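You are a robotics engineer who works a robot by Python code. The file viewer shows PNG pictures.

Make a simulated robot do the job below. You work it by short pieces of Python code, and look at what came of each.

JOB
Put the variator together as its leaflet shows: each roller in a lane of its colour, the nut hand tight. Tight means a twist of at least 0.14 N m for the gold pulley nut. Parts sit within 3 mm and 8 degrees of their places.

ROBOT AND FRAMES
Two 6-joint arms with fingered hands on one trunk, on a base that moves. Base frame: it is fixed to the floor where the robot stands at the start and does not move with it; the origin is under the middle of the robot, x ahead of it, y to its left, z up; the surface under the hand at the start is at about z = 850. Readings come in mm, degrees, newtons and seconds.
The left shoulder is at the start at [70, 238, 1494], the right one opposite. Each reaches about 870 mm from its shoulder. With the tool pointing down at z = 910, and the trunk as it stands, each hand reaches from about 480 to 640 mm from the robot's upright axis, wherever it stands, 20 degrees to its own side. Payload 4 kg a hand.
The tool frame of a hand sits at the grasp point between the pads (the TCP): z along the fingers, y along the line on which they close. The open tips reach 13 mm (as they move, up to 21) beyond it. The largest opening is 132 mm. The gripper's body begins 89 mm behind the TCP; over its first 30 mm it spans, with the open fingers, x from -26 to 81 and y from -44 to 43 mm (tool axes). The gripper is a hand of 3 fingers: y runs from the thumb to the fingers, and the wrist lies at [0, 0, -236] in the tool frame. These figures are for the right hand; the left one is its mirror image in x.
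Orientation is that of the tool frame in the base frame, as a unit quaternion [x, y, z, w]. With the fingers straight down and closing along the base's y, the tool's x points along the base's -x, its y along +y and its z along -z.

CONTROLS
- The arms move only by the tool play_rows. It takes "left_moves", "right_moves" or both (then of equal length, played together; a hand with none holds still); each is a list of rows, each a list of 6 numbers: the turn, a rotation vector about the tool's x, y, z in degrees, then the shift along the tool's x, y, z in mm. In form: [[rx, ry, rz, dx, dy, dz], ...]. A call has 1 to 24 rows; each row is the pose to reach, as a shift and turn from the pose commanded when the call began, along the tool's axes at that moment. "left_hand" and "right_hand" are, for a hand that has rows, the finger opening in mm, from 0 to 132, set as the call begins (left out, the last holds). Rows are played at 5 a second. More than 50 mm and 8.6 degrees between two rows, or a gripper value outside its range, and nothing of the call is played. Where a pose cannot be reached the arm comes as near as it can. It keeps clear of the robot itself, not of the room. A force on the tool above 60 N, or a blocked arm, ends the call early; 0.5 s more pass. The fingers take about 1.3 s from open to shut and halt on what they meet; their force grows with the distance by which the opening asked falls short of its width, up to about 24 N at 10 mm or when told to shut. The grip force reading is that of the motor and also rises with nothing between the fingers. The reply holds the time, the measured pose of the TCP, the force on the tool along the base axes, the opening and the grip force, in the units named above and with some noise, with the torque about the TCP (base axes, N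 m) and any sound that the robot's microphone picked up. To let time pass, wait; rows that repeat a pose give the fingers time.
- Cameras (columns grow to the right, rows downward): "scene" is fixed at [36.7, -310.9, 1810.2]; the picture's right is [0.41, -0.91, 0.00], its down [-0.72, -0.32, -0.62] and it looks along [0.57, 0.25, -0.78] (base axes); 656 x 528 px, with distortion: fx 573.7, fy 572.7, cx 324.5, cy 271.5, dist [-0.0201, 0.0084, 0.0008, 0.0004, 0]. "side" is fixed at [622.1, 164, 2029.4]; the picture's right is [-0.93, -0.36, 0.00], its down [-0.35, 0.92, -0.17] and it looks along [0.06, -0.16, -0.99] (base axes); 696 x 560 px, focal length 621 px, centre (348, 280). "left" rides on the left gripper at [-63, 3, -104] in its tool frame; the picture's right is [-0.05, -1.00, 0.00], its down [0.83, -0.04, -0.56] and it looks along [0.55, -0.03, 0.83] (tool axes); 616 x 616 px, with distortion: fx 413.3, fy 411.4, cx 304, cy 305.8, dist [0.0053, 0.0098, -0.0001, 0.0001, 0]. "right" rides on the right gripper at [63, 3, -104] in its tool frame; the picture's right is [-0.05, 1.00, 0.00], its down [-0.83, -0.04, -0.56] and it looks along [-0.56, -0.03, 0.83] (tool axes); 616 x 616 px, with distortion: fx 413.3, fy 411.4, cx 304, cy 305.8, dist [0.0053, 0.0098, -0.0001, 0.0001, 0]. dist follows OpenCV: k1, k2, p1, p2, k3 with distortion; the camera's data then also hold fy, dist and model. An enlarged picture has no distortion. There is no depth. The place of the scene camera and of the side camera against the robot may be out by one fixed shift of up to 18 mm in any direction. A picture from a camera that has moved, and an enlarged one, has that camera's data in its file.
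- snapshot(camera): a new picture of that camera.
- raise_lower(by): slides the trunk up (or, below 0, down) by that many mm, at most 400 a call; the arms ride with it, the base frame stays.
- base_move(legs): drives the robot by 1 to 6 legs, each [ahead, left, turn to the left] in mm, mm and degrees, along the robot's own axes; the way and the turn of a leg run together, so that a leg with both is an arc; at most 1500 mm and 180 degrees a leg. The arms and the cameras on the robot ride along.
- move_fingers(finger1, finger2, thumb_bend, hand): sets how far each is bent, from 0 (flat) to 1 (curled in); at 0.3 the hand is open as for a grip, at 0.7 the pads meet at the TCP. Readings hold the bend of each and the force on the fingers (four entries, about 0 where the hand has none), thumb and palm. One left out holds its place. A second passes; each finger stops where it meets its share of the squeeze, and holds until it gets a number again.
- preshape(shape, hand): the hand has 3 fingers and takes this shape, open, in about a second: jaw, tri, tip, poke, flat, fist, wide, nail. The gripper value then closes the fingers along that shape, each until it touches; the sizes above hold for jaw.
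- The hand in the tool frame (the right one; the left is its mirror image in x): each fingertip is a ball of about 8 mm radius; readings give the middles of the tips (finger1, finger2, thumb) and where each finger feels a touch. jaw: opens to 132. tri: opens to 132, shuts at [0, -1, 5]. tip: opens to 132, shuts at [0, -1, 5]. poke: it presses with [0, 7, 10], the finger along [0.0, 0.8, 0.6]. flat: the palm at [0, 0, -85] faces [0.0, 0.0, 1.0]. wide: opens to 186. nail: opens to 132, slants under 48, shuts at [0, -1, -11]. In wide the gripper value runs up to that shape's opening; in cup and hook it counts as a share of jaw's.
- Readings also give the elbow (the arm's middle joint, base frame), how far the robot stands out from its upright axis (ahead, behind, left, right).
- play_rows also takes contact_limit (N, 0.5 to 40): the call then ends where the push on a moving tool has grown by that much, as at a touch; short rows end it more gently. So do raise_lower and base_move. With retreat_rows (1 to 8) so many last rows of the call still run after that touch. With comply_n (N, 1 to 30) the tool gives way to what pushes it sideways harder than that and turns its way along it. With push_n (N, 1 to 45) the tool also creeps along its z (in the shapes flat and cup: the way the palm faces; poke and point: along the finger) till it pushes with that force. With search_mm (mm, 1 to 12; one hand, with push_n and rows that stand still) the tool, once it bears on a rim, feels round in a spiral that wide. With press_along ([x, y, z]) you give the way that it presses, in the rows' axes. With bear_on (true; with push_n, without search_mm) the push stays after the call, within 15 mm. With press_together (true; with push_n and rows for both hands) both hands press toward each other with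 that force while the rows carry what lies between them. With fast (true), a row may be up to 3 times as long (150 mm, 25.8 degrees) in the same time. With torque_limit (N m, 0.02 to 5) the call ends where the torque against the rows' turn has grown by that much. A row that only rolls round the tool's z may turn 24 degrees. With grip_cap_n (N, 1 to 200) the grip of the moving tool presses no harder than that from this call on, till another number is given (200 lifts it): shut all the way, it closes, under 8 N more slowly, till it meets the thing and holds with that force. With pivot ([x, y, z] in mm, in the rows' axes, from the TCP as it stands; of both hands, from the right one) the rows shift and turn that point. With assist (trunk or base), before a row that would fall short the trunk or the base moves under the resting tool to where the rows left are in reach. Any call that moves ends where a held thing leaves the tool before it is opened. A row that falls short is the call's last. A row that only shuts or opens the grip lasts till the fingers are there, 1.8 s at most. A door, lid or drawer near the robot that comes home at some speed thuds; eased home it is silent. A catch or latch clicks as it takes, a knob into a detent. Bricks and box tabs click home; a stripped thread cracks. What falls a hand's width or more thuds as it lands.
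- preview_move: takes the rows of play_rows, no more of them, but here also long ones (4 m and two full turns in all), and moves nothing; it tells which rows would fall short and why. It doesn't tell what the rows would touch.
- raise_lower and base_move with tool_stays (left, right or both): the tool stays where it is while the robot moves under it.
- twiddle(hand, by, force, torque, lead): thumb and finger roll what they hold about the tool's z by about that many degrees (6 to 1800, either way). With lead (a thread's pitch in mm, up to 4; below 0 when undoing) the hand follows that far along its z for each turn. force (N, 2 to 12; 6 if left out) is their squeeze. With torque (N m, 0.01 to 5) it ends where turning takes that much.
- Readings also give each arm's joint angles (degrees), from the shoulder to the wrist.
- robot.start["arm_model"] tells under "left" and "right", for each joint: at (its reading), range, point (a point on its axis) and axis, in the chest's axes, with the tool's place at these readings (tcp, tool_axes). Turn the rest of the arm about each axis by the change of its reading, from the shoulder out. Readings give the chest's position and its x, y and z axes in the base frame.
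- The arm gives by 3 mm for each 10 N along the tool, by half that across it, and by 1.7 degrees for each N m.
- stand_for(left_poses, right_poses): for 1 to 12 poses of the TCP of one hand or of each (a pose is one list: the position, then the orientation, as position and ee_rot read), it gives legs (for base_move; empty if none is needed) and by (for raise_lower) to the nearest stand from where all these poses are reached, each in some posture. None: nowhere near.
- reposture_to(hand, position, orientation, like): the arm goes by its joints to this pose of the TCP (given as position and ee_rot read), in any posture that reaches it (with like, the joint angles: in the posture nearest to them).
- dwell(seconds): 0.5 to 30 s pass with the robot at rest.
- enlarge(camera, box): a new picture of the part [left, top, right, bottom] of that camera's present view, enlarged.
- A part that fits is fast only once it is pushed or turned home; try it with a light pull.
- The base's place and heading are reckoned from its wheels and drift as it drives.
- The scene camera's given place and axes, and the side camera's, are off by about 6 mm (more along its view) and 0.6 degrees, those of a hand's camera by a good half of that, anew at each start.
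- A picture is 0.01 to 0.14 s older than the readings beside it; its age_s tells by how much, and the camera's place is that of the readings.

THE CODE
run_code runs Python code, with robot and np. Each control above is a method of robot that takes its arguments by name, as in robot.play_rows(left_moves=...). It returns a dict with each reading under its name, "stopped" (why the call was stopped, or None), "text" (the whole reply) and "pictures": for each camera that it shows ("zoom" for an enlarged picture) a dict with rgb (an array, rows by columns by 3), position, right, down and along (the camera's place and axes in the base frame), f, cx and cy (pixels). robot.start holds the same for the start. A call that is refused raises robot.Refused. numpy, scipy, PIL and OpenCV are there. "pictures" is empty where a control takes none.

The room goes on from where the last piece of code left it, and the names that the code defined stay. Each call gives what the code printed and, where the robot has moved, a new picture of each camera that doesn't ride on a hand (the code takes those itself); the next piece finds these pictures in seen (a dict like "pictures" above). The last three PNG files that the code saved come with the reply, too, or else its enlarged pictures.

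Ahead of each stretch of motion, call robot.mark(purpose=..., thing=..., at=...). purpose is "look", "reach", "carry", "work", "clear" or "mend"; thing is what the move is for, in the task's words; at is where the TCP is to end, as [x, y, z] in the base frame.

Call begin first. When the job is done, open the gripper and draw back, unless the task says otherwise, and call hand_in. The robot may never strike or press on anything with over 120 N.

Request:
begin()

```text
The code runs in /workdir/runs/start0.
time_s: 0.0
left_position: [504.7, 361.3, 1100.2]
left_ee_rot: [0.0, 1.0, -0.001, 0.001]
left_ft_force: [-0.4, -0.6, -0.4]
left_torque: [0.01, 0.04, -0.02]
left_width: 131.6
left_gripper_force: 0.0
left_shape: jaw
left_bend: [0.3, 0.3, 0.3]
left_finger forces: [0.1, 0.0, 0.0, 0.1, 0.0, 0.0]
left_fingertips: [[-12.1, 74.1, 5.7], [12.1, 73.2, 4.2], [0.0, -75.5, 4.0]]
left_joint angles: [21.2, 22.2, 0.0, 94.7, 23.0, -115.3, 92.0]
left_elbow: [204.1, 359.6, 1227.3]
right_position: [595.9, -176.3, 1102.7]
right_ee_rot: [0.0, 1.0, -0.001, 0.0]
right_ft_force: [0.5, -0.4, 0.2]
right_torque: [0.0, 0.02, 0.05]
right_width: 131.9
right_gripper_force: 0.1
right_shape: jaw
right_bend: [0.3, 0.3, 0.3]
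right_finger forces: [0.0, 0.0, 0.0, 0.0, 0.1, 0.1]
right_fingertips: [[11.9, 73.6, 4.5], [-11.8, 74.3, 5.5], [-0.6, -75.1, 4.3]]
right_joint angles: [37.1, -7.9, 0.0, 73.0, -6.7, -110.1, -87.6]
right_elbow: [280.8, -193.9, 1259.5]
trunk travel left (down, up): [-940.0, 0.0]
robot x, y, heading: [1.2, 1.5, -0.1]
stands out: [634.0, 270.0, 444.0, 299.0]
chest position: [4.9, 1.2, 1493.7]
chest axes: [[1.0, 0.0, -0.0029], [0.0, 1.0, -0.0007], [0.0029, 0.0007, 1.0]]
at 0 s; pictures: scene, side
```

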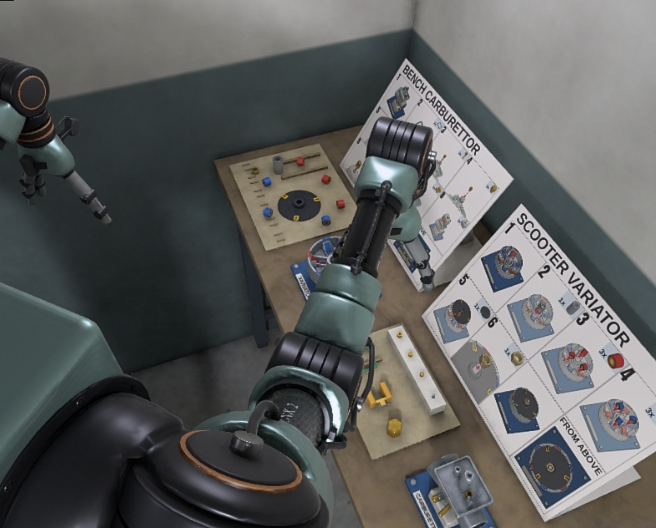

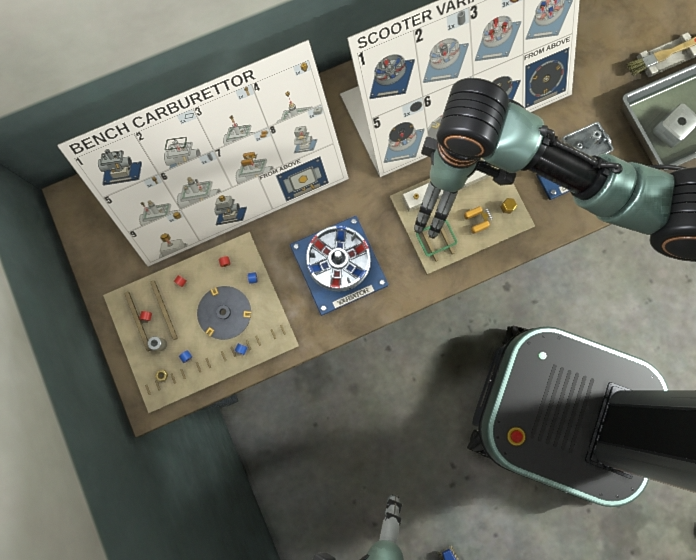

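```python
from PIL import Image
import numpy as np, cv2
print(robot.start.keys())
for k,v in robot.start['pictures'].items():
    print(k,{a:b for a,b in v.items() if a!='rgb'})
print(robot.start['arm_model'])
def zoom(cam,box,name):
    r=robot.enlarge(camera=cam,box=box)
    p=r['pictures']['zoom']
    Image.fromarray(p['rgb']).save(name)
    print(name,p['rgb'].shape,{a:b for a,b in p.items() if a!='rgb'})
    return p
z1=zoom('scene',[420,195,656,528],'z1.png')
z2=zoom('side',[90,220,310,420],'z2.png')
z3=zoom('side',[280,205,400,325],'z3.png')
```

```text
dict_keys(['stopped', 'text', 'time_s', 'left_position', 'left_ee_rot', 'left_ft_force', 'left_torque', 'left_width', 'left_gripper_force', 'left_shape', 'left_bend', 'left_finger forces', 'left_fingertips', 'left_joint angles', 'left_elbow', 'right_position', 'right_ee_rot', 'right_ft_force', 'right_torque', 'right_width', 'right_gripper_force', 'right_shape', 'right_bend', 'right_finger forces', 'right_fingertips', 'right_joint angles', 'right_elbow', 'trunk travel left (down, up)', 'robot x, y, heading', 'stands out', 'chest position', 'chest axes', 'pictures', 'arm_model'])
scene {'position': array([  36.7, -310.9, 1810.2]), 'right': array([ 0.4052, -0.9142,  0.    ]), 'down': array([-0.7154, -0.3171, -0.6226]), 'along': array([ 0.5692,  0.2523, -0.7825]), 'f': 573.7, 'cx': 324.5, 'cy': 271.5, 'fy': 572.7, 'dist': array([-0.0201,  0.0084,  0.0008,  0.0004,  0.    ]), 'model': 'radial', 'age_s': 0.053}
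right {'position': array([ 531.1, -173.4, 1206.9]), 'right': array([ 5.210e-02,  9.987e-01, -5.000e-04]), 'down': array([ 0.8306, -0.043 ,  0.5553]), 'along': array([ 0.5546, -0.0294, -0.8316]), 'f': 413.3, 'cx': 304.0, 'cy': 305.8, 'fy': 411.4, 'dist': array([ 0.0053,  0.0098, -0.0001,  0.0001,  0.    ]), 'model': 'radial', 'age_s': 0.05}
left {'position': array([ 568.7,  364.8, 1203.9]), 'right': array([ 5.020e-02, -9.988e-01,  9.000e-04]), 'down': array([-0.8322, -0.0413,  0.5529]), 'along': array([-0.5522, -0.0285, -0.8332]), 'f': 413.3, 'cx': 304.0, 'cy': 305.8, 'fy': 411.4, 'dist': array([ 0.0053,  0.0098, -0.0001,  0.0001,  0.    ]), 'model': 'radial', 'age_s': 0.041}
side {'position': array([ 622.1,  164. , 2029.4]), 'right': array([-0.9339, -0.3575,  0.    ]), 'down': array([-0.3523,  0.9205, -0.1688]), 'along': array([ 0.0603, -0.1576, -0.9857]), 'f': 621.2, 'cx': 348.0, 'cy': 280.0, 'age_s': 0.067}
{'left': {'at': [21.2, 22.22, 0.0, 94.7, 23.05, -115.3, 91.98], 'range': [[-66.0, 170.0], [-23.0, 147.0], [0.0, 0.0], [2.0, 144.0], [-164.0, 164.0], [-115.0, 115.0], [-172.0, 172.0]], 'point': [[65.6, 166.9, 0.7], [65.6, 236.7, 0.8], [98.0, 273.1, -82.1], [201.6, 358.1, -264.5], [304.8, 366.2, -245.5], [498.0, 359.5, -152.5], [498.4, 359.5, -207.5]], 'axis': [[0.0, -1.0, -0.0007], [0.9312, -0.0002, 0.3644], [0.0, 0.0, 0.0], [0.1378, -0.9255, -0.3528], [-0.9004, 0.0313, -0.4339], [-0.0347, -0.9994, -0.0001], [-0.0071, 0.0001, 1.0]], 'slides': [False, False, False, False, False, False, False], 'tcp': [499.7, 359.5, -388.8], 'tool_axes': [[-1.0, 0.0001, -0.0071], [0.0001, 1.0, -0.0001], [0.0071, -0.0001, -1.0]]}, 'right': {'at': [37.12, -7.9, 0.0, 73.0, -6.74, -110.15, -87.59], 'range': [[-66.0, 170.0], [-23.0, 147.0], [0.0, 0.0], [2.0, 144.0], [-164.0, 164.0], [-115.0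, 115.0], [-172.0, 172.0]], 'point': [[65.6, -168.9, 0.5], [65.6, -238.7, 0.5], [123.3, -225.4, -75.3], [281.8, -194.4, -234.0], [386.5, -186.5, -226.6], [587.3, -177.9, -151.7], [587.6, -177.9, -206.7]], 'axis': [[0.0, -1.0, -0.0007], [-0.7956, 0.0004, -0.6059], [0.0, 0.0, 0.0], [0.0833, -0.9904, -0.1101], [0.9362, 0.04, 0.3491], [0.0427, -0.9991, -0.0002], [0.0049, 0.0004, -1.0]], 'slides': [False, False, False, False, False, False, False], 'tcp': [588.5, -177.8, -388.0], 'tool_axes': [[-1.0, -0.0006, -0.0049], [-0.0006, 1.0, 0.0004], [0.0049, 0.0004, -1.0]]}}
z1.png (527, 656, 3) {'position': array([  36.7, -310.9, 1810.2]), 'right': array([ 0.4052, -0.9142,  0.    ]), 'down': array([-0.7154, -0.3171, -0.6226]), 'along': array([ 0.5692,  0.2523, -0.7825]), 'f': 900.9, 'cx': 119.0, 'cy': 121.2, 'age_s': 0.053}
z2.png (560, 696, 3) {'position': array([ 622.1,  164. , 2029.4]), 'right': array([-0.9339, -0.3575,  0.    ]), 'down': array([-0.3523,  0.9205, -0.1688]), 'along': array([ 0.0603, -0.1576, -0.9857]), 'f': 1739.5, 'cx': 762.4, 'cy': 168.0, 'age_s': 0.067}
z3.png (560, 696, 3) {'position': array([ 622.1,  164. , 2029.4]), 'right': array([-0.9339, -0.3575,  0.    ]), 'down': array([-0.3523,  0.9205, -0.1688]), 'along': array([ 0.0603, -0.1576, -0.9857]), 'f': 2899.2, 'cx': 385.3, 'cy': 350.0, 'age_s': 0.067}
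at 0 s; pictures: z1.png, z2.png, z3.png
```

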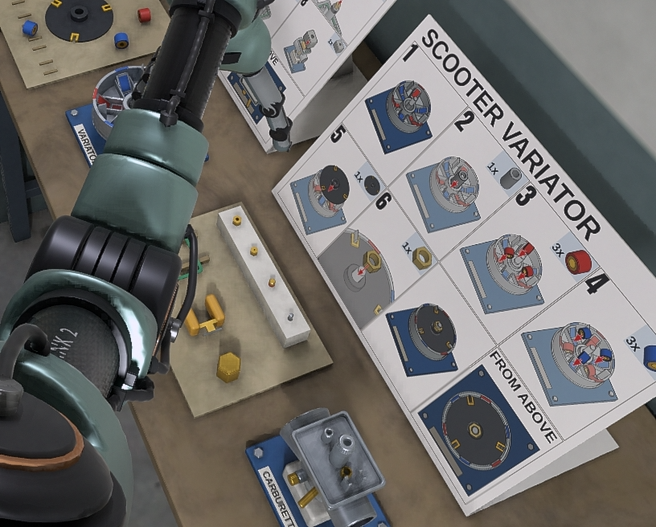

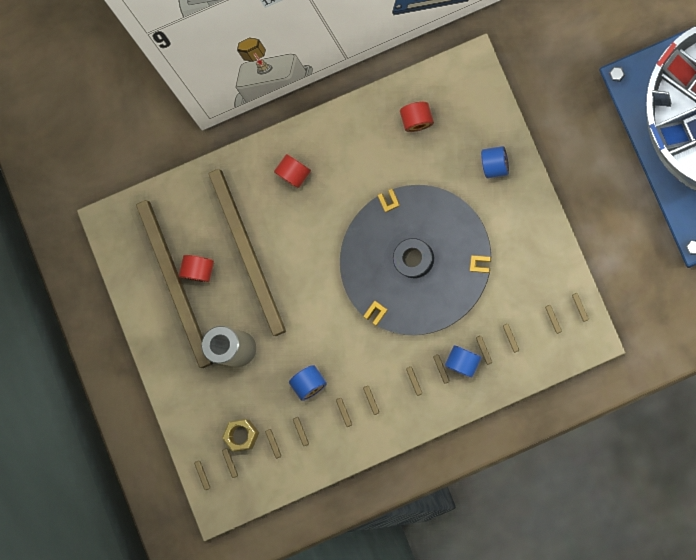

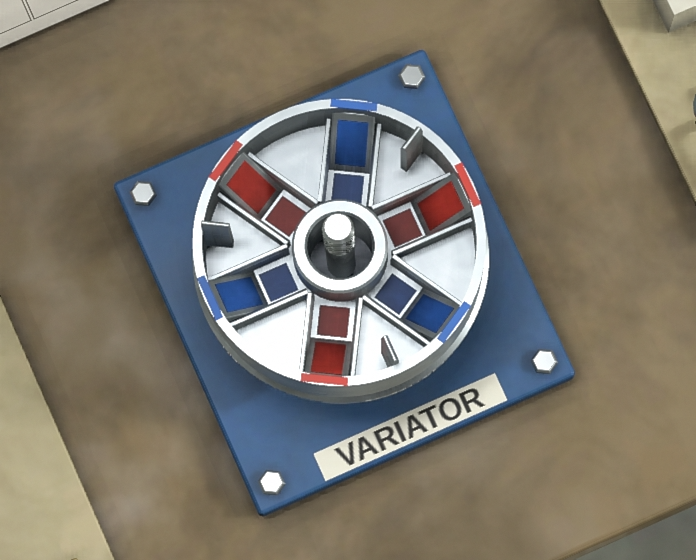

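```python
z1=zoom('scene',[465,230,595,350],'z1.png')
z2=zoom('scene',[525,325,656,465],'z2.png')
z3=zoom('scene',[425,280,545,410],'z3.png')
```

```text
z1.png (527, 656, 3) {'position': array([  36.7, -310.9, 1810.2]), 'right': array([ 0.4052, -0.9142,  0.    ]), 'down': array([-0.7154, -0.3171, -0.6226]), 'along': array([ 0.5692,  0.2523, -0.7825]), 'f': 2507.5, 'cx': -572.7, 'cy': 182.6, 'age_s': 0.053}
z2.png (527, 656, 3) {'position': array([  36.7, -310.9, 1810.2]), 'right': array([ 0.4052, -0.9142,  0.    ]), 'down': array([-0.7154, -0.3171, -0.6226]), 'along': array([ 0.5692,  0.2523, -0.7825]), 'f': 2141.6, 'cx': -620.3, 'cy': -200.3, 'age_s': 0.053}
z3.png (527, 656, 3) {'position': array([  36.7, -310.9, 1810.2]), 'right': array([ 0.4052, -0.9142,  0.    ]), 'down': array([-0.7154, -0.3171, -0.6226]), 'along': array([ 0.5692,  0.2523, -0.7825]), 'f': 2316.1, 'cx': -321.4, 'cy': -34.3, 'age_s': 0.053}
at 0 s; pictures: z1.png, z2.png, z3.png
```

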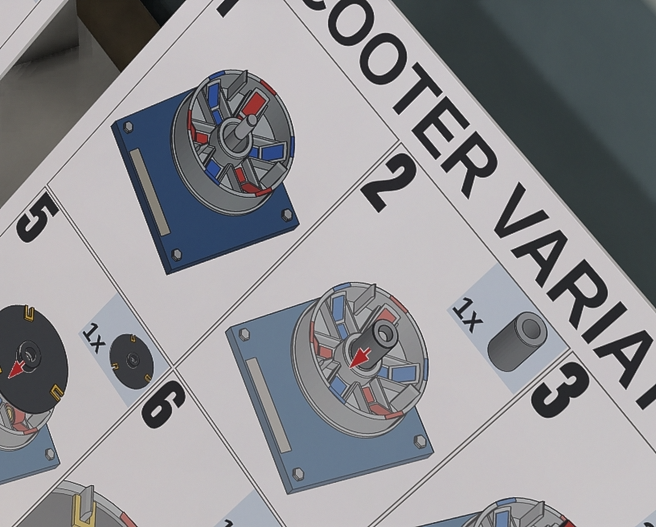

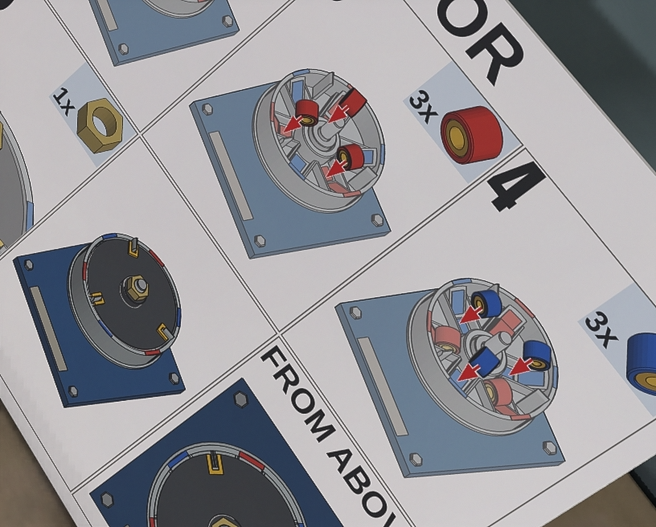

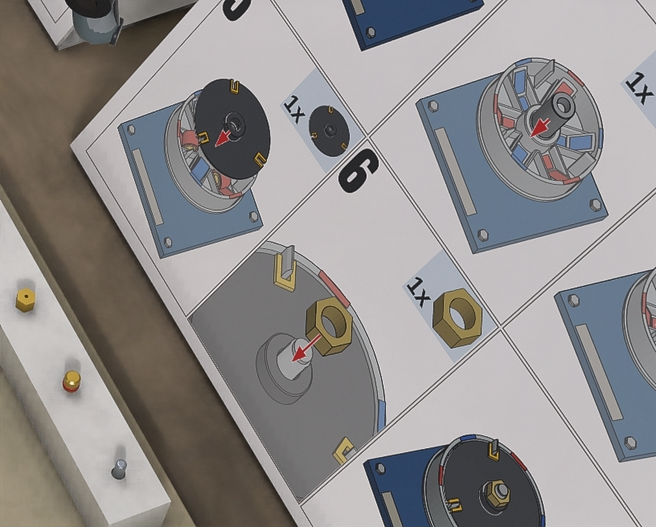

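```python
z1=zoom('scene',[480,375,610,515],'z1.png')
z2=zoom('side',[350,0,470,110],'z2.png')
z3=zoom('side',[465,0,585,110],'z3.png')
```

```text
z1.png (527, 656, 3) {'position': array([  36.7, -310.9, 1810.2]), 'right': array([ 0.4052, -0.9142,  0.    ]), 'down': array([-0.7154, -0.3171, -0.6226]), 'along': array([ 0.5692,  0.2523, -0.7825]), 'f': 2139.2, 'cx': -497.6, 'cy': -387.2, 'age_s': 0.053}
z2.png (560, 696, 3) {'position': array([ 622.1,  164. , 2029.4]), 'right': array([-0.9339, -0.3575,  0.    ]), 'down': array([-0.3523,  0.9205, -0.1688]), 'along': array([ 0.0603, -0.1576, -0.9857]), 'f': 3162.7, 'cx': 32.4, 'cy': 1425.5, 'age_s': 0.067}
z3.png (560, 696, 3) {'position': array([ 622.1,  164. , 2029.4]), 'right': array([-0.9339, -0.3575,  0.    ]), 'down': array([-0.3523,  0.9205, -0.1688]), 'along': array([ 0.0603, -0.1576, -0.9857]), 'f': 3162.7, 'cx': -553.1, 'cy': 1425.5, 'age_s': 0.067}
at 0 s; pictures: z1.png, z2.png, z3.png
```

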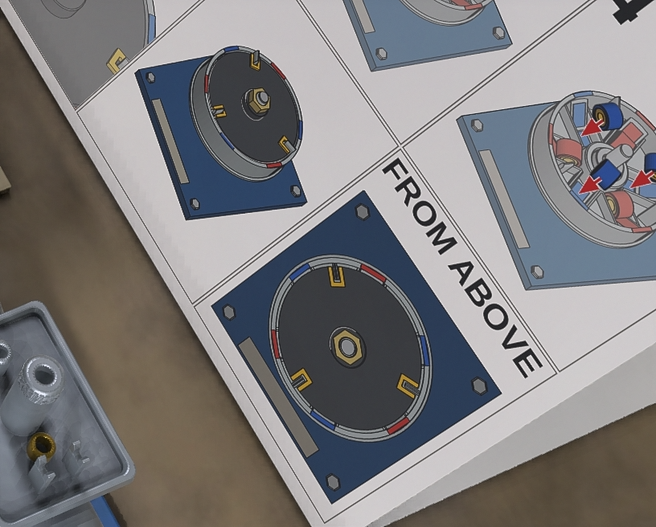

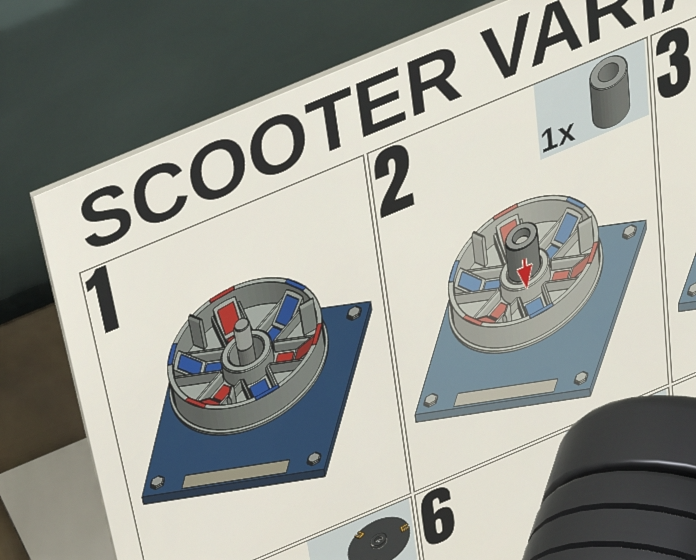

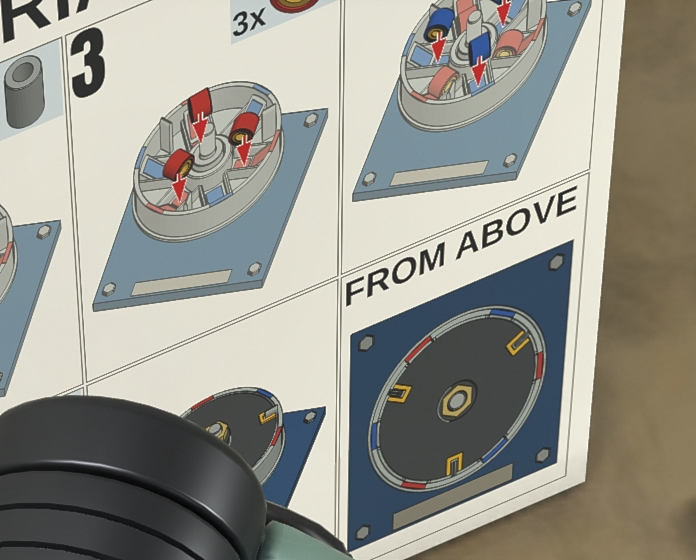

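```python
S=robot.start
Image.fromarray(S['pictures']['right']['rgb']).save('r.png')
Image.fromarray(S['pictures']['left']['rgb']).save('l.png')
zs=zoom('scene',[225,135,365,255],'z3.png')
```

```text
z3.png (527, 656, 3) {'position': array([  36.7, -310.9, 1810.2]), 'right': array([ 0.4052, -0.9142,  0.    ]), 'down': array([-0.7154, -0.3171, -0.6226]), 'along': array([ 0.5692,  0.2523, -0.7825]), 'f': 2509.3, 'cx': 457.3, 'cy': 599.5, 'age_s': 0.053}
at 0 s; pictures: r.png, l.png, z3.png
```

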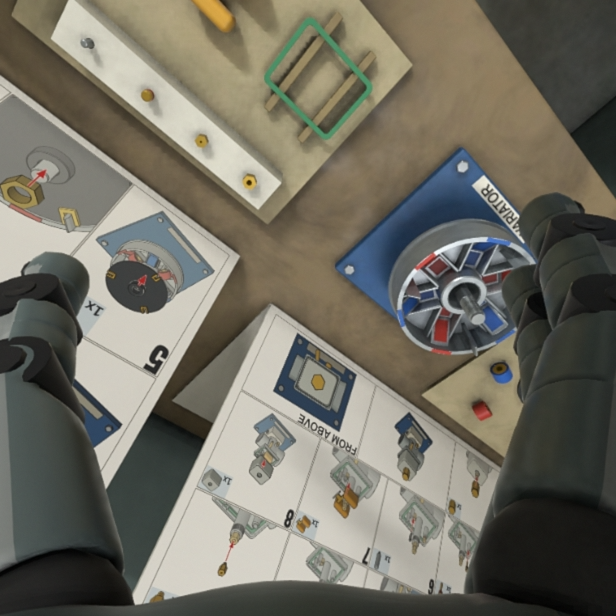

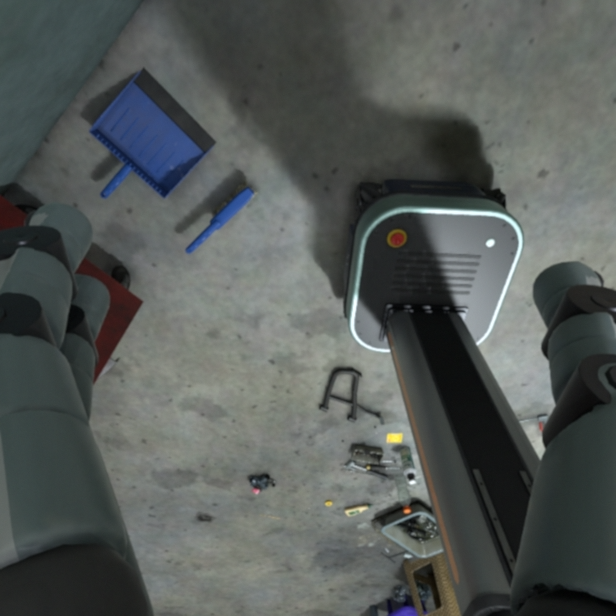

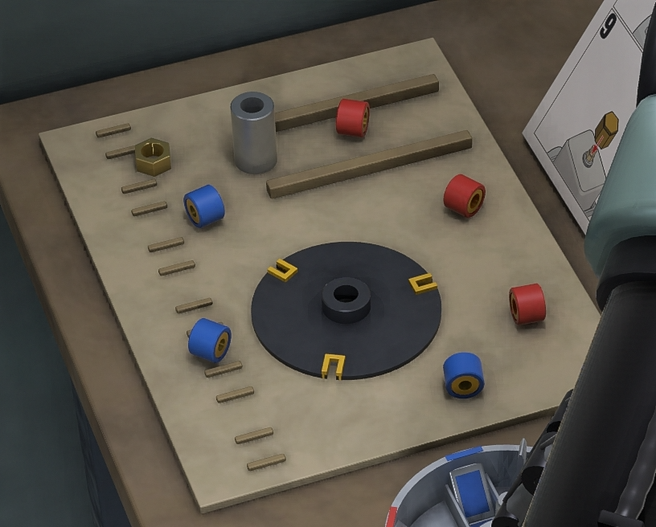

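```python
from scipy.spatial.transform import Rotation as Rot
from scipy.optimize import least_squares
np.set_printoptions(precision=2,suppress=True,linewidth=160)
def camK(p):
    return np.array([[p['f'],0,p['cx']],[0,p.get('fy',p['f']),p['cy']],[0,0,1.]])
def camR(p):
    return np.array([p['right'],p['down'],p['along']],float)
def ray(p,uv):
    d=p.get('dist',None)
    xy=cv2.undistortPoints(np.array([[uv]],float),camK(p),None if d is None else np.array(d,float))[0,0]
    v=camR(p).T@np.array([xy[0],xy[1],1.]); return np.array(p['position'],float),v/np.linalg.norm(v)
def proj(p,X):
    X=np.atleast_2d(np.array(X,float))
    Xc=(X-np.array(p['position']))@camR(p).T
    d=p.get('dist',None)
    uv,_=cv2.projectPoints(Xc.reshape(-1,1,3),np.zeros(3),np.zeros(3),camK(p),np.zeros(5) if d is None else np.array(d,float))
    return uv.reshape(-1,2)
def onz(p,uv,z):
    o,v=ray(p,uv); return o+v*(z-o[2])/v[2]
def tri(*obs):
    A=np.zeros((3,3));b=np.zeros(3);rs=[ray(p,uv) for p,uv in obs]
    for o,v in rs:
        M=np.eye(3)-np.outer(v,v);A+=M;b+=M@o
    X=np.linalg.solve(A,b)
    return X,[round(float(np.linalg.norm(np.cross(X-o,v))),1) for o,v in rs]
zsd=robot.enlarge(camera='side',box=[90,220,310,420])['pictures']['zoom']
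zsv=robot.enlarge(camera='side',box=[280,205,400,325])['pictures']['zoom']
pairs={'matA':((78,211),(433,39)),'matB':((205,540),(39,133)),'matC':((624,352),(201,509)),
'sleeve top':((221,345),(252,104)),'nut':((240,435),(152,150)),'hub':((412,257),(346,293)),
'R1':((196,268),(352,118)),'R2':((293,170),(464,196)),'R3':((416,116),(527,304)),
'B1':((495,162),(463,375)),'B2':((463,361),(209,340)),'B3':((308,382),(204,205))}
for k,(a,b) in pairs.items(): print(k,*tri((zsd,a),(zs,b)))
pr=S['pictures']['right']
for k,(a,b) in {'bolt1':((412,75),(350,269)),'bolt2':((544,361),(463,166)),'stud':((338,227),(477,318))}.items(): print(k,*tri((zsv,a),(pr,b)))
print('B1',tri((zsd,(495,162)),(pr,(502,372))),'R3',tri((zsd,(416,116)),(pr,(482,411))))
zr=zoom('right',[370,190,560,380],'z1.png')
z2=zoom('scene',[280,215,380,305],'z2.png')
```

```text
matA [1113.32  175.66  859.34] [6.1, 6.1]
matB [943.07 344.13 862.12] [5.8, 5.8]
matC [732.05 131.23 860.65] [5.4, 5.4]
sleeve top [972.54 221.41 902.89] [5.4, 5.4]
nut [946.33 272.46 872.55] [5.6, 5.6]
hub [885.89 123.82 875.47] [5.7, 5.7]
R1 [1018.41  182.66  870.99] [6.4, 6.4]
R2 [984.26  98.52 871.75] [6.3, 6.3]
R3 [921.39  34.53 871.56] [6.2, 6.2]
B1 [859.31  44.43 872.44] [5.8, 5.8]
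B2 [828.1  175.38 872.56] [5.6, 5.6]
B3 [918.13 224.89 872.97] [5.9, 5.9]
bolt1 [ 726.06 -138.19  852.11] [1.0, 1.0]
bolt2 [632.47 -44.13 850.41] [1.1, 1.1]
stud [723.26 -48.36 944.81] [1.2, 1.2]
B1 (array([867.74,  36.67, 854.79]), [1.6, 1.6]) R3 (array([930.9 ,  25.93, 855.58]), [2.1, 2.1])
z1.png (616, 616, 3) {'position': array([ 531.1, -173.4, 1206.9]), 'right': array([ 0.05,  1.  , -0.  ]), 'down': array([ 0.83, -0.04,  0.56]), 'along': array([ 0.55, -0.03, -0.83]), 'f': 1334.6, 'cx': -210.5, 'cy': 375.4, 'age_s': 0.05}
z2.png (527, 656, 3) {'position': array([  36.7, -310.9, 1810.2]), 'right': array([ 0.41, -0.91,  0.  ]), 'down': array([-0.72, -0.32, -0.62]), 'along': array([ 0.57,  0.25, -0.78]), 'f': 3352.7, 'cx': 295.6, 'cy': 331.0, 'age_s': 0.053}
at 0 s; pictures: z1.png, z2.png
```

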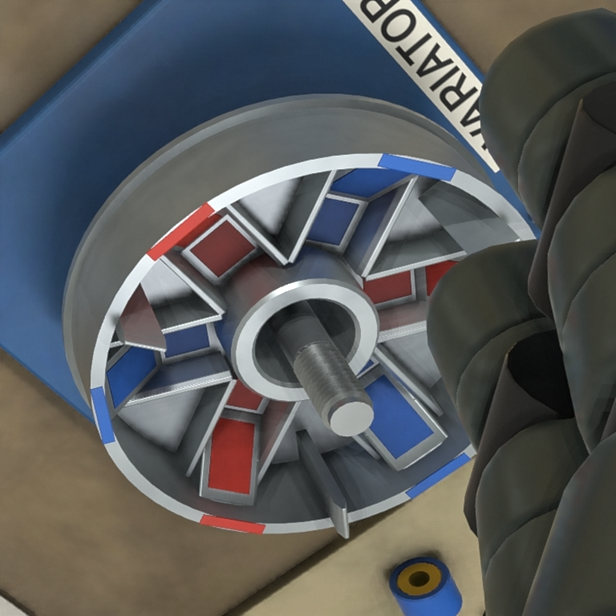

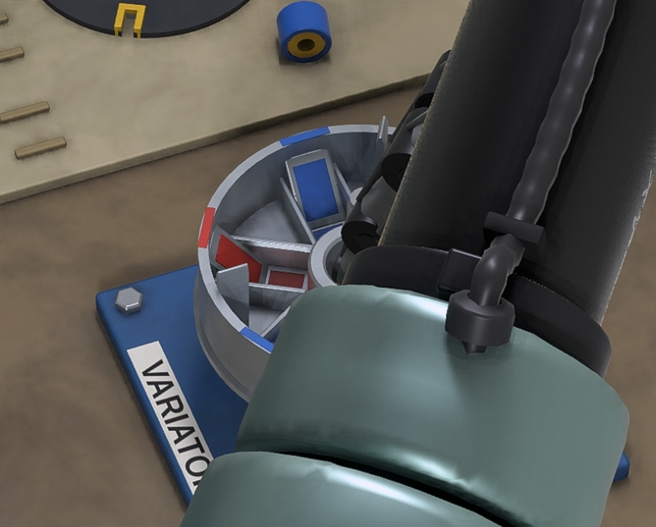

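```python
ps=S['pictures']['side'];pc=S['pictures']['scene']
def uw(X): 
    X=np.array(X);return np.array([(X[0]+X[1])*.70711,(X[0]-X[1])*.70711]+list(X[2:]))
for k,(a,b) in {'table front-left':((137,435),(215,160)),'leaf1 top-left':((58,143),(406,58)),'leaf1 top-right':((309,41),(513,179)),
  'leaf1 bot-left':((149,265),(340,165)),'leaf1 bot-right':((347,180),(416,293)),'leaf2 top-left':((347,38),(522,205)),'leaf2 bot-left':((380,176),(422,316))}.items():
    X,e=tri((ps,a),(pc,b));print(k,X,uw(X),e)
for k,a,z in [('edge',(400,322),850),('edge',(650,220),850),('tbl backleft',(43,186),850),('wallfloor',(238,435),0),('wallfloor',(280,558),0),('base',(475,440),100),('base',(515,328),100),('base top',(481,420),300),('base top',(530,331),300),('base top',(500,470),300),('base top',(620,503),300),('base top',(640,365),300),('leg',(235,400),0)]:
    X=onz(ps,a,z);print(k,X,uw(X))
for k,a,z in [('wallfloor',(130,373),0),('wallfloor',(250,335),0),('leg',(262,347),0)]:
    X=onz(pc,a,z);print(k,X,uw(X))
pl=S['pictures']['left']
for k,a,z in [('wallfloor',(0,200),0),('wallfloor',(140,0),0),('dustpan',(143,70),0),('dustpan',(214,143),0),('dustpan',(104,195),0),('brush',(253,189),0),('brush',(188,250),0),('red',(142,302),0),('red',(142,302),500),('red',(142,302),800),('base',(360,185),50),('base',(503,190),50)]:
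    X=onz(pl,a,z);print(k,X,uw(X))
z=zoom('side',[150,320,696,560],'z1.png')
```

```text
table front-left [948.28 388.41 859.47] [945.19 395.88 859.47] [5.4, 5.4]
leaf1 top-left [1164.65  -14.41 1123.2 ] [ 813.35  833.72 1123.2 ] [7.9, 7.9]
leaf1 top-right [ 869.69 -312.56 1121.61] [ 393.95  835.98 1121.61] [5.8, 5.8]
leaf1 bot-left [1054.74   91.64  863.95] [810.62 681.02 863.95] [6.4, 6.4]
leaf1 bot-right [ 763.29 -204.07  853.14] [395.43 684.03 853.14] [7.3, 7.3]
leaf2 top-left [ 816.2  -341.07 1117.19] [ 335.96  818.32 1117.19] [6.0, 6.0]
leaf2 bot-left [ 705.49 -233.01  862.64] [334.1  663.62 862.64] [5.9, 5.9]
edge [572.78  15.81 850.  ] [416.2  393.84 850.  ]
edge [ 184.49 -347.36  850.  ] [-115.17  376.07  850.  ]
tbl backleft [1324.88   14.93  850.  ] [947.39 926.29 850.  ]
wallfloor [894.12 431.31   0.  ] [937.23 327.25   0.  ]
wallfloor [631.41 725.21   0.  ] [959.28 -66.33   0.  ]
base [207.1 176.  100. ] [270.89  21.99 100.  ]
base [ 200.99 -188.72  100.  ] [  8.68 275.56 100.  ]
base top [252.06 118.92 300.  ] [262.32  94.15 300.  ]
base top [ 202.99 -159.14  300.  ] [ 31.   256.06 300.  ]
base top [162.02 224.8  300.  ] [273.52 -44.39 300.  ]
base top [-163.16  190.95  300.  ] [  19.65 -250.4   300.  ]
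base top [-109.73 -178.34  300.  ] [-203.69   48.51  300.  ]
leg [945.2  333.89   0.  ] [904.46 432.26   0.  ]
wallfloor [653.62 716.41   0.  ] [968.77 -44.4    0.  ]
wallfloor [966.09 403.18   0.  ] [968.23 398.04   0.  ]
leg [938.43 338.42   0.  ] [902.88 424.27   0.  ]
wallfloor [ 104.07 1243.82    0.  ] [ 953.11 -805.93    0.  ]
wallfloor [608.8  747.97   0.  ] [959.38 -98.41   0.  ]
dustpan [467.08 765.43   0.  ] [ 871.52 -210.97    0.  ]
dustpan [300.52 599.44   0.  ] [ 636.37 -211.37    0.  ]
dustpan [136.15 934.48   0.  ] [ 757.05 -564.51    0.  ]
brush [176.86 494.16   0.  ] [ 474.49 -224.37    0.  ]
brush [-32.3  705.77   0.  ] [ 476.22 -521.9     0.  ]
red [-241.21  885.92    0.  ] [ 455.88 -797.01    0.  ]
red [ 95.16 669.49 500.  ] [ 540.69 -406.12  500.  ]
red [296.98 539.63 800.  ] [ 591.58 -171.58  800.  ]
base [219.46 189.04  50.  ] [288.86  21.51  50.  ]
base [ 224.72 -215.07   50.  ] [  6.82 310.98  50.  ]
z1.png (560, 696, 3) {'position': array([ 622.1,  164. , 2029.4]), 'right': array([-0.93, -0.36,  0.  ]), 'down': array([-0.35,  0.92, -0.17]), 'along': array([ 0.06, -0.16, -0.99]), 'f': 791.9, 'cx': 252.4, 'cy': 203.1, 'age_s': 0.067}
at 0 s; pictures: z1.png
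```

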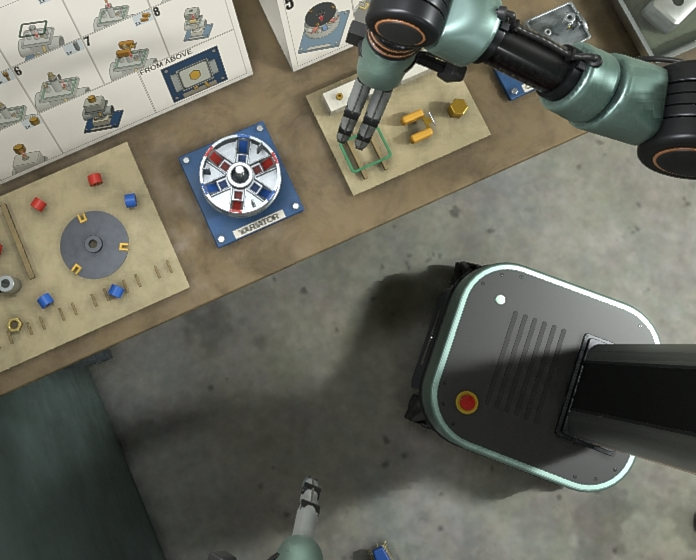

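```python
AM=S['arm_model']
def fk(hand,q,full=False):
    m=AM[hand];R=np.eye(3);t=np.zeros(3);pts=[]
    for i in range(7):
        p=np.array(m['point'][i]);a=np.array(m['axis'][i])
        pts.append(R@p+t)
        if np.linalg.norm(a)<.5: continue
        Ri=Rot.from_rotvec(a/np.linalg.norm(a)*np.radians(q[i]-m['at'][i])).as_matrix()
        t=t+R@(p-Ri@p);R=R@Ri
    T=R@np.array(m['tcp'])+t;A=R@np.array(m['tool_axes']).T
    return (T,A,pts) if full else (T,A)
def Rdown(yaw):  # yaw 0: tool y along +y base
    return Rot.from_euler('z',yaw,degrees=True).as_matrix()@np.diag([-1.,1,-1])
def ik(hand,P,R,q0=None):
    m=AM[hand];idx=[0,1,3,4,5,6];rg=np.array(m['range'])[idx]
    q0=np.array(m['at'] if q0 is None else q0,float)
    def f(x):
        q=np.zeros(7);q[idx]=x;T,A=fk(hand,q)
        return np.r_[T-P,Rot.from_matrix(A@R.T).as_rotvec()*300]
    s=least_squares(f,np.clip(q0[idx],rg[:,0]+.01,rg[:,1]-.01),bounds=(rg[:,0],rg[:,1]),xtol=1e-6,ftol=1e-6)
    q=np.zeros(7);q[idx]=s.x;return q,np.linalg.norm(s.fun)
# map of reach for left hand, in chest axes
for dz in [-620,-520,-420,-320]:
    print('tcp z rel chest',dz)
    for x in [350,400,450,500,550,600,650,700]:
        row=[]
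        for y in [-100,-50,0,50,100,200,300,400,500]:
            q,e=ik('left',np.array([x,y,dz]),Rdown(0))
            row.append('%4d/%3d'%(q[5],q[3]) if e<1 else '   --   ')
        print(x,' '.join(row))
```

```text
tcp z rel chest -620
350    --       --       --       --     -78/ 88  -83/ 93  -82/ 92  -77/ 86  -70/ 73
400    --       --       --       --     -79/ 79  -83/ 84  -82/ 83  -78/ 76  -72/ 62
450    --       --       --     -76/ 62  -79/ 68  -82/ 73  -81/ 72  -77/ 65  -71/ 48
500    --       --       --     -72/ 45  -75/ 52  -78/ 59  -78/ 58  -74/ 49  -61/ 19
550    --       --       --       --     -65/ 25  -71/ 38  -70/ 37  -58/ 10    --   
600    --       --       --       --       --       --       --       --       --   
650    --       --       --       --       --       --       --       --       --   
700    --       --       --       --       --       --       --       --       --   
tcp z rel chest -520
350    --       --       --       --       --    -101/112  -99/111  -88/105  -77/ 93
400    --       --       --       --       --    -101/103 -100/102  -92/ 96  -84/ 84
450    --       --       --       --     -96/ 88 -100/ 93  -99/ 92  -94/ 86  -87/ 73
500    --       --       --       --     -94/ 76  -97/ 81  -97/ 80  -93/ 73  -86/ 59
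550    --       --       --     -87/ 54  -90/ 61  -93/ 67  -92/ 66  -88/ 58  -80/ 38
600    --       --       --     -75/ 25  -81/ 38  -85/ 47  -85/ 46  -79/ 32    --   
650    --       --       --       --       --       --       --       --       --   
700    --       --       --       --       --       --       --       --       --   
tcp z rel chest -420
350    --       --       --       --       --       --       --     -92/118    --   
400    --       --       --       --       --       --       --    -103/109  -89/ 97
450    --       --       --       --       --       --       --    -108/ 99  -98/ 87
500    --       --       --       --    -110/ 90 -114/ 95 -113/ 94 -108/ 87 -101/ 75
550    --       --       --       --    -106/ 76 -110/ 81 -109/ 81 -105/ 74  -98/ 59
600    --       --       --     -97/ 53 -100/ 59 -104/ 65 -103/ 64  -99/ 56  -90/ 35
650    --       --       --       --     -88/ 31  -94/ 42  -93/ 41  -85/ 24    --   
700    --       --       --       --       --       --       --       --       --   
tcp z rel chest -320
350    --       --       --       --       --       --       --       --       --   
400    --       --       --       --       --       --       --    -111/117  -85/105
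450    --       --       --       --       --       --       --       --    -108/ 95
500    --       --       --       --       --       --       --       --    -113/ 83
550    --       --       --       --       --       --       --       --    -112/ 69
600    --       --       --    -112/ 63    --       --       --    -113/ 66 -106/ 49
650    --       --     -92/ 21 -101/ 39 -105/ 47 -109/ 55 -108/ 53 -103/ 43    --   
700    --       --       --       --       --       --       --       --       --
at 0 s; pictures: none, as the robot has not moved
```

```python
za=zoom('right',[390,235,495,340],'z1.png')
zb=zoom('right',[420,260,525,365],'z2.png')
zc=zoom('side',[300,218,378,296],'z3.png')
```

```text
z1.png (616, 616, 3) {'position': array([ 531.1, -173.4, 1206.9]), 'right': array([ 0.05,  1.  , -0.  ]), 'down': array([ 0.83, -0.04,  0.56]), 'along': array([ 0.55, -0.03, -0.83]), 'f': 2415.4, 'cx': -500.4, 'cy': 415.3, 'age_s': 0.05}
z2.png (616, 616, 3) {'position': array([ 531.1, -173.4, 1206.9]), 'right': array([ 0.05,  1.  , -0.  ]), 'down': array([ 0.83, -0.04,  0.56]), 'along': array([ 0.55, -0.03, -0.83]), 'f': 2413.5, 'cx': -674.4, 'cy': 268.6, 'age_s': 0.05}
z3.png (560, 696, 3) {'position': array([ 622.1,  164. , 2029.4]), 'right': array([-0.93, -0.36,  0.  ]), 'down': array([-0.35,  0.92, -0.17]), 'along': array([ 0.06, -0.16, -0.99]), 'f': 4460.2, 'cx': 412.6, 'cy': 445.1, 'age_s': 0.067}
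at 0 s; pictures: z1.png, z2.png, z3.png
```

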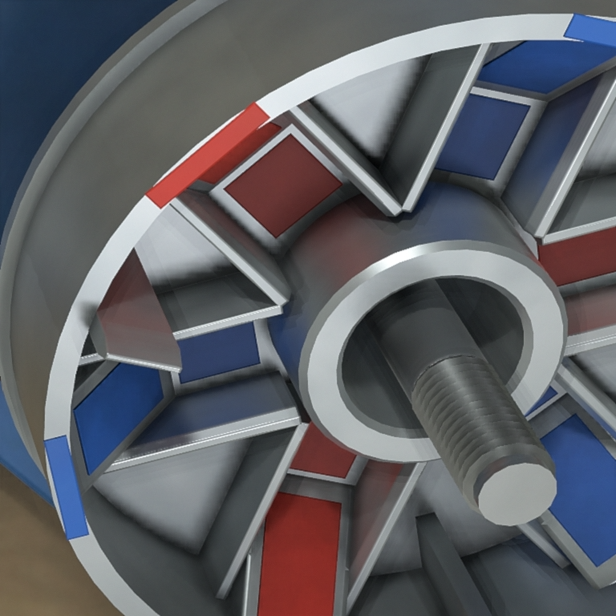

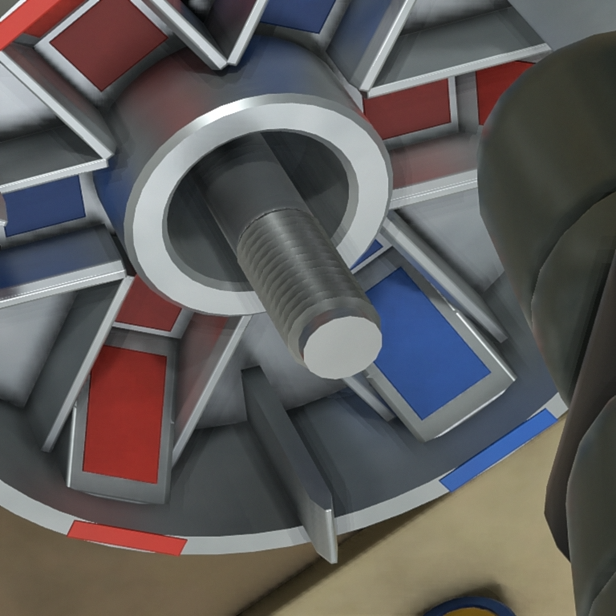

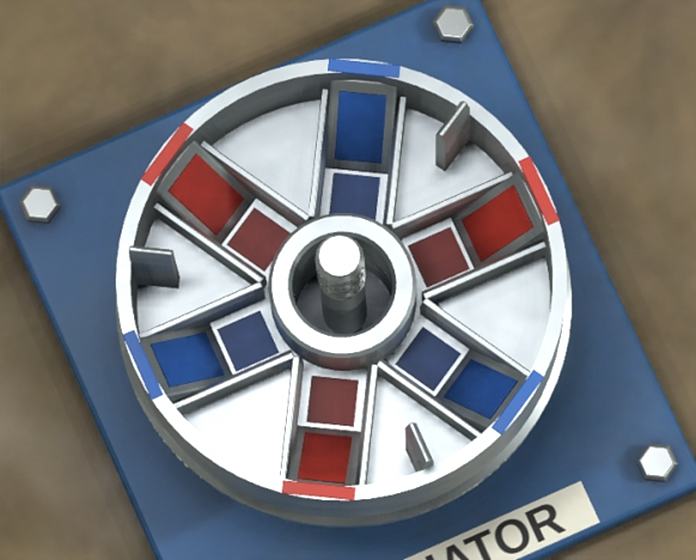

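```python
F={'red out a':[(zc,(532,158)),(za,(147,193))],'red in a':[(zc,(519,162)),(za,(162,208))],
'red out b':[(zc,(558,220)),(za,(258,102))],'red in b':[(zc,(545,225)),(za,(271,118))],
'blue out a':[(zc,(400,66)),(za,(45,438))],'blue out b':[(zc,(330,59)),(za,(70,538))],
'red2 out a':[(zc,(181,123)),(zb,(67,533))],'red2 out b':[(zc,(142,179)),(zb,(183,554))],
'blue2 out a':[(zc,(124,333)),(zb,(447,492))],'blue2 out b':[(zc,(152,398)),(zb,(556,420))],
'stud top':[(zc,(340,256)),(za,(516,494))],
'hub ctr':[(zc,(343,284)),(za,(433,357))],
'wall V1':[(zc,(424,297)),(za,(399,213))],'wall V2':[(zc,(393,229)),(za,(285,304))],'wall V3':[(zc,(311,222)),(za,(303,422))],
'wall end':[(zc,(402,98)),(za,(82,360))],'wall end2':[(zc,(325,90)),(za,(103,468))],'wall end3':[(zc,(204,144)),(za,(221,596))],
'floor red in a':[(zc,(411,250)),(za,(277,236))],'floor red out a':[(zc,(451,229)),(za,(225,188))],'floor red out b':[(zc,(468,268)),(za,(290,134))],'floor red in b':[(zc,(429,288)),(za,(341,182))],
'ramp red2 top a':[(zc,(195,167)),(zb,(83,472))],'ramp red2 top b':[(zc,(168,201)),(zb,(158,483))],'ramp red2 low a':[(zc,(243,200)),(zb,(91,345))],'ramp red2 low b':[(zc,(217,235)),(zb,(165,356))],
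'rib top in':[(zc,(439,137)),(za,(180,370))],'rib top out':[(zc,(463,103)),(za,(105,355))],
'rib2 top in':[(zc,(175,254)),(zb,(326,508))],'rib2 top out':[(zc,(131,248)),(zb,(333,560))]}
PT={}
for k,o in F.items():
    X,e=tri(*o);PT[k]=X
c=PT['hub ctr']
for k,o in F.items():
    X=PT[k];d=X-c
    print('%-18s'%k,X,'r %.1f ang %.1f'%(np.hypot(*d[:2]),np.degrees(np.arctan2(d[1],d[0]))),tri(*o)[1])
```

```text
red out a          [688.95 -94.28 921.72] r 57.3 ang -126.4 [1.4, 1.4]
red in a           [691.59 -92.08 921.49] r 54.0 ang -125.5 [1.2, 1.2]
red out b          [676.81 -81.26 921.14] r 56.8 ang -144.4 [0.9, 0.9]
red in b           [679.51 -79.03 920.53] r 53.3 ang -144.6 [1.0, 1.0]
blue out a         [ 728.81 -104.9   921.02] r 57.0 ang -84.1 [1.2, 1.2]
blue out b         [ 746.13 -100.08  921.96] r 56.9 ang -66.0 [1.2, 1.2]
red2 out a         [775.85 -71.18 920.46] r 57.7 ang -23.5 [1.3, 1.3]
red2 out b         [779.51 -53.56 922.22] r 56.8 ang -5.5 [1.3, 1.3]
blue2 out a        [769.5  -15.03 921.54] r 57.1 ang 35.4 [1.6, 1.6]
blue2 out b        [756.66  -1.83 921.49] r 57.3 ang 54.0 [1.4, 1.4]
stud top           [723.1  -48.06 946.58] r 0.2 ang 35.1 [1.3, 1.3]
hub ctr            [722.97 -48.15 912.77] r 0.0 ang 0.0 [1.4, 1.4]
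wall V1            [703.02 -53.8  905.45] r 20.7 ang -164.2 [1.4, 1.4]
wall V2            [717.   -67.88 905.72] r 20.6 ang -106.8 [1.7, 1.7]
wall V3            [737.6  -62.33 905.85] r 20.4 ang -44.1 [2.1, 2.1]
wall end           [725.35 -98.75 908.42] r 50.6 ang -87.3 [0.6, 0.6]
wall end2          [744.87 -93.82 908.23] r 50.6 ang -64.4 [0.4, 0.4]
wall end3          [770.38 -71.28 906.29] r 52.8 ang -26.0 [1.6, 1.6]
floor red in a     [711.71 -66.69 894.83] r 21.7 ang -121.3 [1.9, 1.9]
floor red out a    [703.72 -75.42 894.5 ] r 33.4 ang -125.2 [1.5, 1.5]
floor red out b    [695.75 -67.15 894.12] r 33.2 ang -145.1 [1.3, 1.3]
floor red in b     [703.52 -58.68 894.58] r 22.1 ang -151.6 [1.6, 1.6]
ramp red2 top a    [770.86 -65.28 910.14] r 50.9 ang -19.7 [3.2, 3.2]
ramp red2 top b    [773.68 -53.87 910.65] r 51.0 ang -6.4 [2.6, 2.6]
ramp red2 low a    [757.02 -63.22 896.84] r 37.2 ang -23.9 [2.0, 2.0]
ramp red2 low b    [759.66 -51.73 897.36] r 36.9 ang -5.6 [1.6, 1.6]
rib top in         [712.38 -89.23 929.48] r 42.4 ang -104.5 [1.4, 1.4]
rib top out        [709.75 -99.65 929.17] r 53.2 ang -104.4 [1.2, 1.2]
rib2 top in        [763.8  -37.15 930.74] r 42.3 ang 15.1 [1.7, 1.7]
rib2 top out       [774.49 -34.41 930.5 ] r 53.3 ang 14.9 [1.4, 1.4]
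at 0 s; pictures: none, as the robot has not moved
```

```python
sh=np.array([9,-8,-17.])
parts={k:tri((zsd,a),(zs,b))[0]+sh for k,(a,b) in pairs.items() if not k.startswith('mat')}
VC=np.array([723,-48.1])
targets=[]
for k,X in parts.items():
    targets+= [np.r_[X[:2],max(X[2],852)],np.r_[X[:2],930]]
for a in [-135,-75,-15,45,105,165]:
    d=29*np.array([np.cos(np.radians(a)),np.sin(np.radians(a))])
    targets+=[np.r_[VC+d,912],np.r_[VC+d,975]]
targets+=[np.r_[VC,1000]]
targets=np.array(targets)
# lookup table of margin in chest frame
from scipy.interpolate import RegularGridInterpolator as RGI
xs=np.arange(300,701,25.);ys=np.arange(0,601,25.);zz=np.arange(-680,-339,34.)
# analytic-ish: solve only 3 position joints for wrist centre
m=AM['left'];W0=np.array(m['point'][5])
def wrist(q3):
    q=np.array(m['at']);q[[0,1,3]]=q3;T,A,p=fk('left',q,True);return p[5],p
def solvew(P,x0=(30,10,70)):
    s=least_squares(lambda x:wrist(x)[0]-P,x0,xtol=1e-5,ftol=1e-5,method='lm');w,p=wrist(s.x)
    fa=(p[5]-p[4]);fa/=np.linalg.norm(fa)
    return s.x,np.linalg.norm(s.fun),np.degrees(np.arccos(-fa[2]))
import time;t0=time.time()
M=np.zeros((len(xs),len(ys),len(zz)))
for i,x in enumerate(xs):
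  for j,y in enumerate(ys):
    for k,z_ in enumerate(zz):
        q,e,b=solvew(np.array([x,y,z_+236.]))
        M[i,j,k]=min(q[1]+23,115-b,(q[2]-15)/3)-e
print(time.time()-t0)
Mi=RGI((xs,ys,zz),M,bounds_error=False,fill_value=-50)
best=[]
for h in [-60,-55,-50,-45,-40,-35,-30,-25,-20]:
    bb=None
    for u in range(280,520,10):
        for w in range(30,200,10):
            c0=np.array([(u+w)*.70711,(u-w)*.70711])
            L=(targets[:,:2]-c0)@Rot.from_euler('z',h,degrees=True).as_matrix()[:2,:2]
            for cz in range(1380,1495,10):
                mg=Mi(np.c_[L-[4,0],targets[:,2]-cz]).min()
                if bb is None or mg>bb[0]: bb=(round(mg,1),h,u,w,cz)
    print(bb)
```

```text
36.74640393257141
(np.float64(7.7), -60, 430, 50, 1480)
(np.float64(6.9), -55, 370, 90, 1480)
(np.float64(5.3), -50, 330, 120, 1470)
(np.float64(4.1), -45, 290, 160, 1470)
(np.float64(-0.5), -40, 280, 140, 1440)
(np.float64(-7.2), -35, 280, 110, 1390)
(np.float64(-13.8), -30, 280, 140, 1420)
(np.float64(-31.0), -25, 280, 130, 1410)
(np.float64(-50.0), -20, 280, 40, 1380)
at 0 s; pictures: none, as the robot has not moved
```

```python
for h in [-75,-70,-65,-60,-55,-50]:
    for cz in [1494,1470]:
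        bb=None
        for u in range(280,620,10):
            for w in range(95,200,5):
                c0=np.array([(u+w)*.70711,(u-w)*.70711])
                L=(targets[:,:2]-c0)@Rot.from_euler('z',h,degrees=True).as_matrix()[:2,:2]
                mg=Mi(np.c_[L-[4,0],targets[:,2]-cz]).min()
                if bb is None or mg>bb[0]: bb=(round(float(mg),1),h,u,w,cz)
        print(bb)
z=zoom('scene',[150,200,450,528],'z1.png')
z=zoom('left',[60,30,560,400],'z2.png')
```

```text
(-50.0, -75, 280, 95, 1494)
(-50.0, -75, 280, 95, 1470)
(-50.0, -70, 280, 95, 1494)
(-50.0, -70, 280, 95, 1470)
(-50.0, -65, 280, 95, 1494)
(-50.0, -65, 280, 95, 1470)
(-50.0, -60, 280, 95, 1494)
(-50.0, -60, 280, 95, 1470)
(4.5, -55, 390, 95, 1494)
(3.0, -55, 390, 95, 1470)
(4.8, -50, 330, 135, 1494)
(5.7, -50, 330, 115, 1470)
z1.png (527, 656, 3) {'position': array([  36.7, -310.9, 1810.2]), 'right': array([ 0.41, -0.91,  0.  ]), 'down': array([-0.72, -0.32, -0.62]), 'along': array([ 0.57,  0.25, -0.78]), 'f': 917.0, 'cx': 367.4, 'cy': 114.8, 'age_s': 0.053}
z2.png (616, 616, 3) {'position': array([ 568.7,  364.8, 1203.9]), 'right': array([ 0.05, -1.  ,  0.  ]), 'down': array([-0.83, -0.04,  0.55]), 'along': array([-0.55, -0.03, -0.83]), 'f': 511.1, 'cx': 300.6, 'cy': 385.2, 'age_s': 0.041}
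at 0 s; pictures: z1.png, z2.png
```

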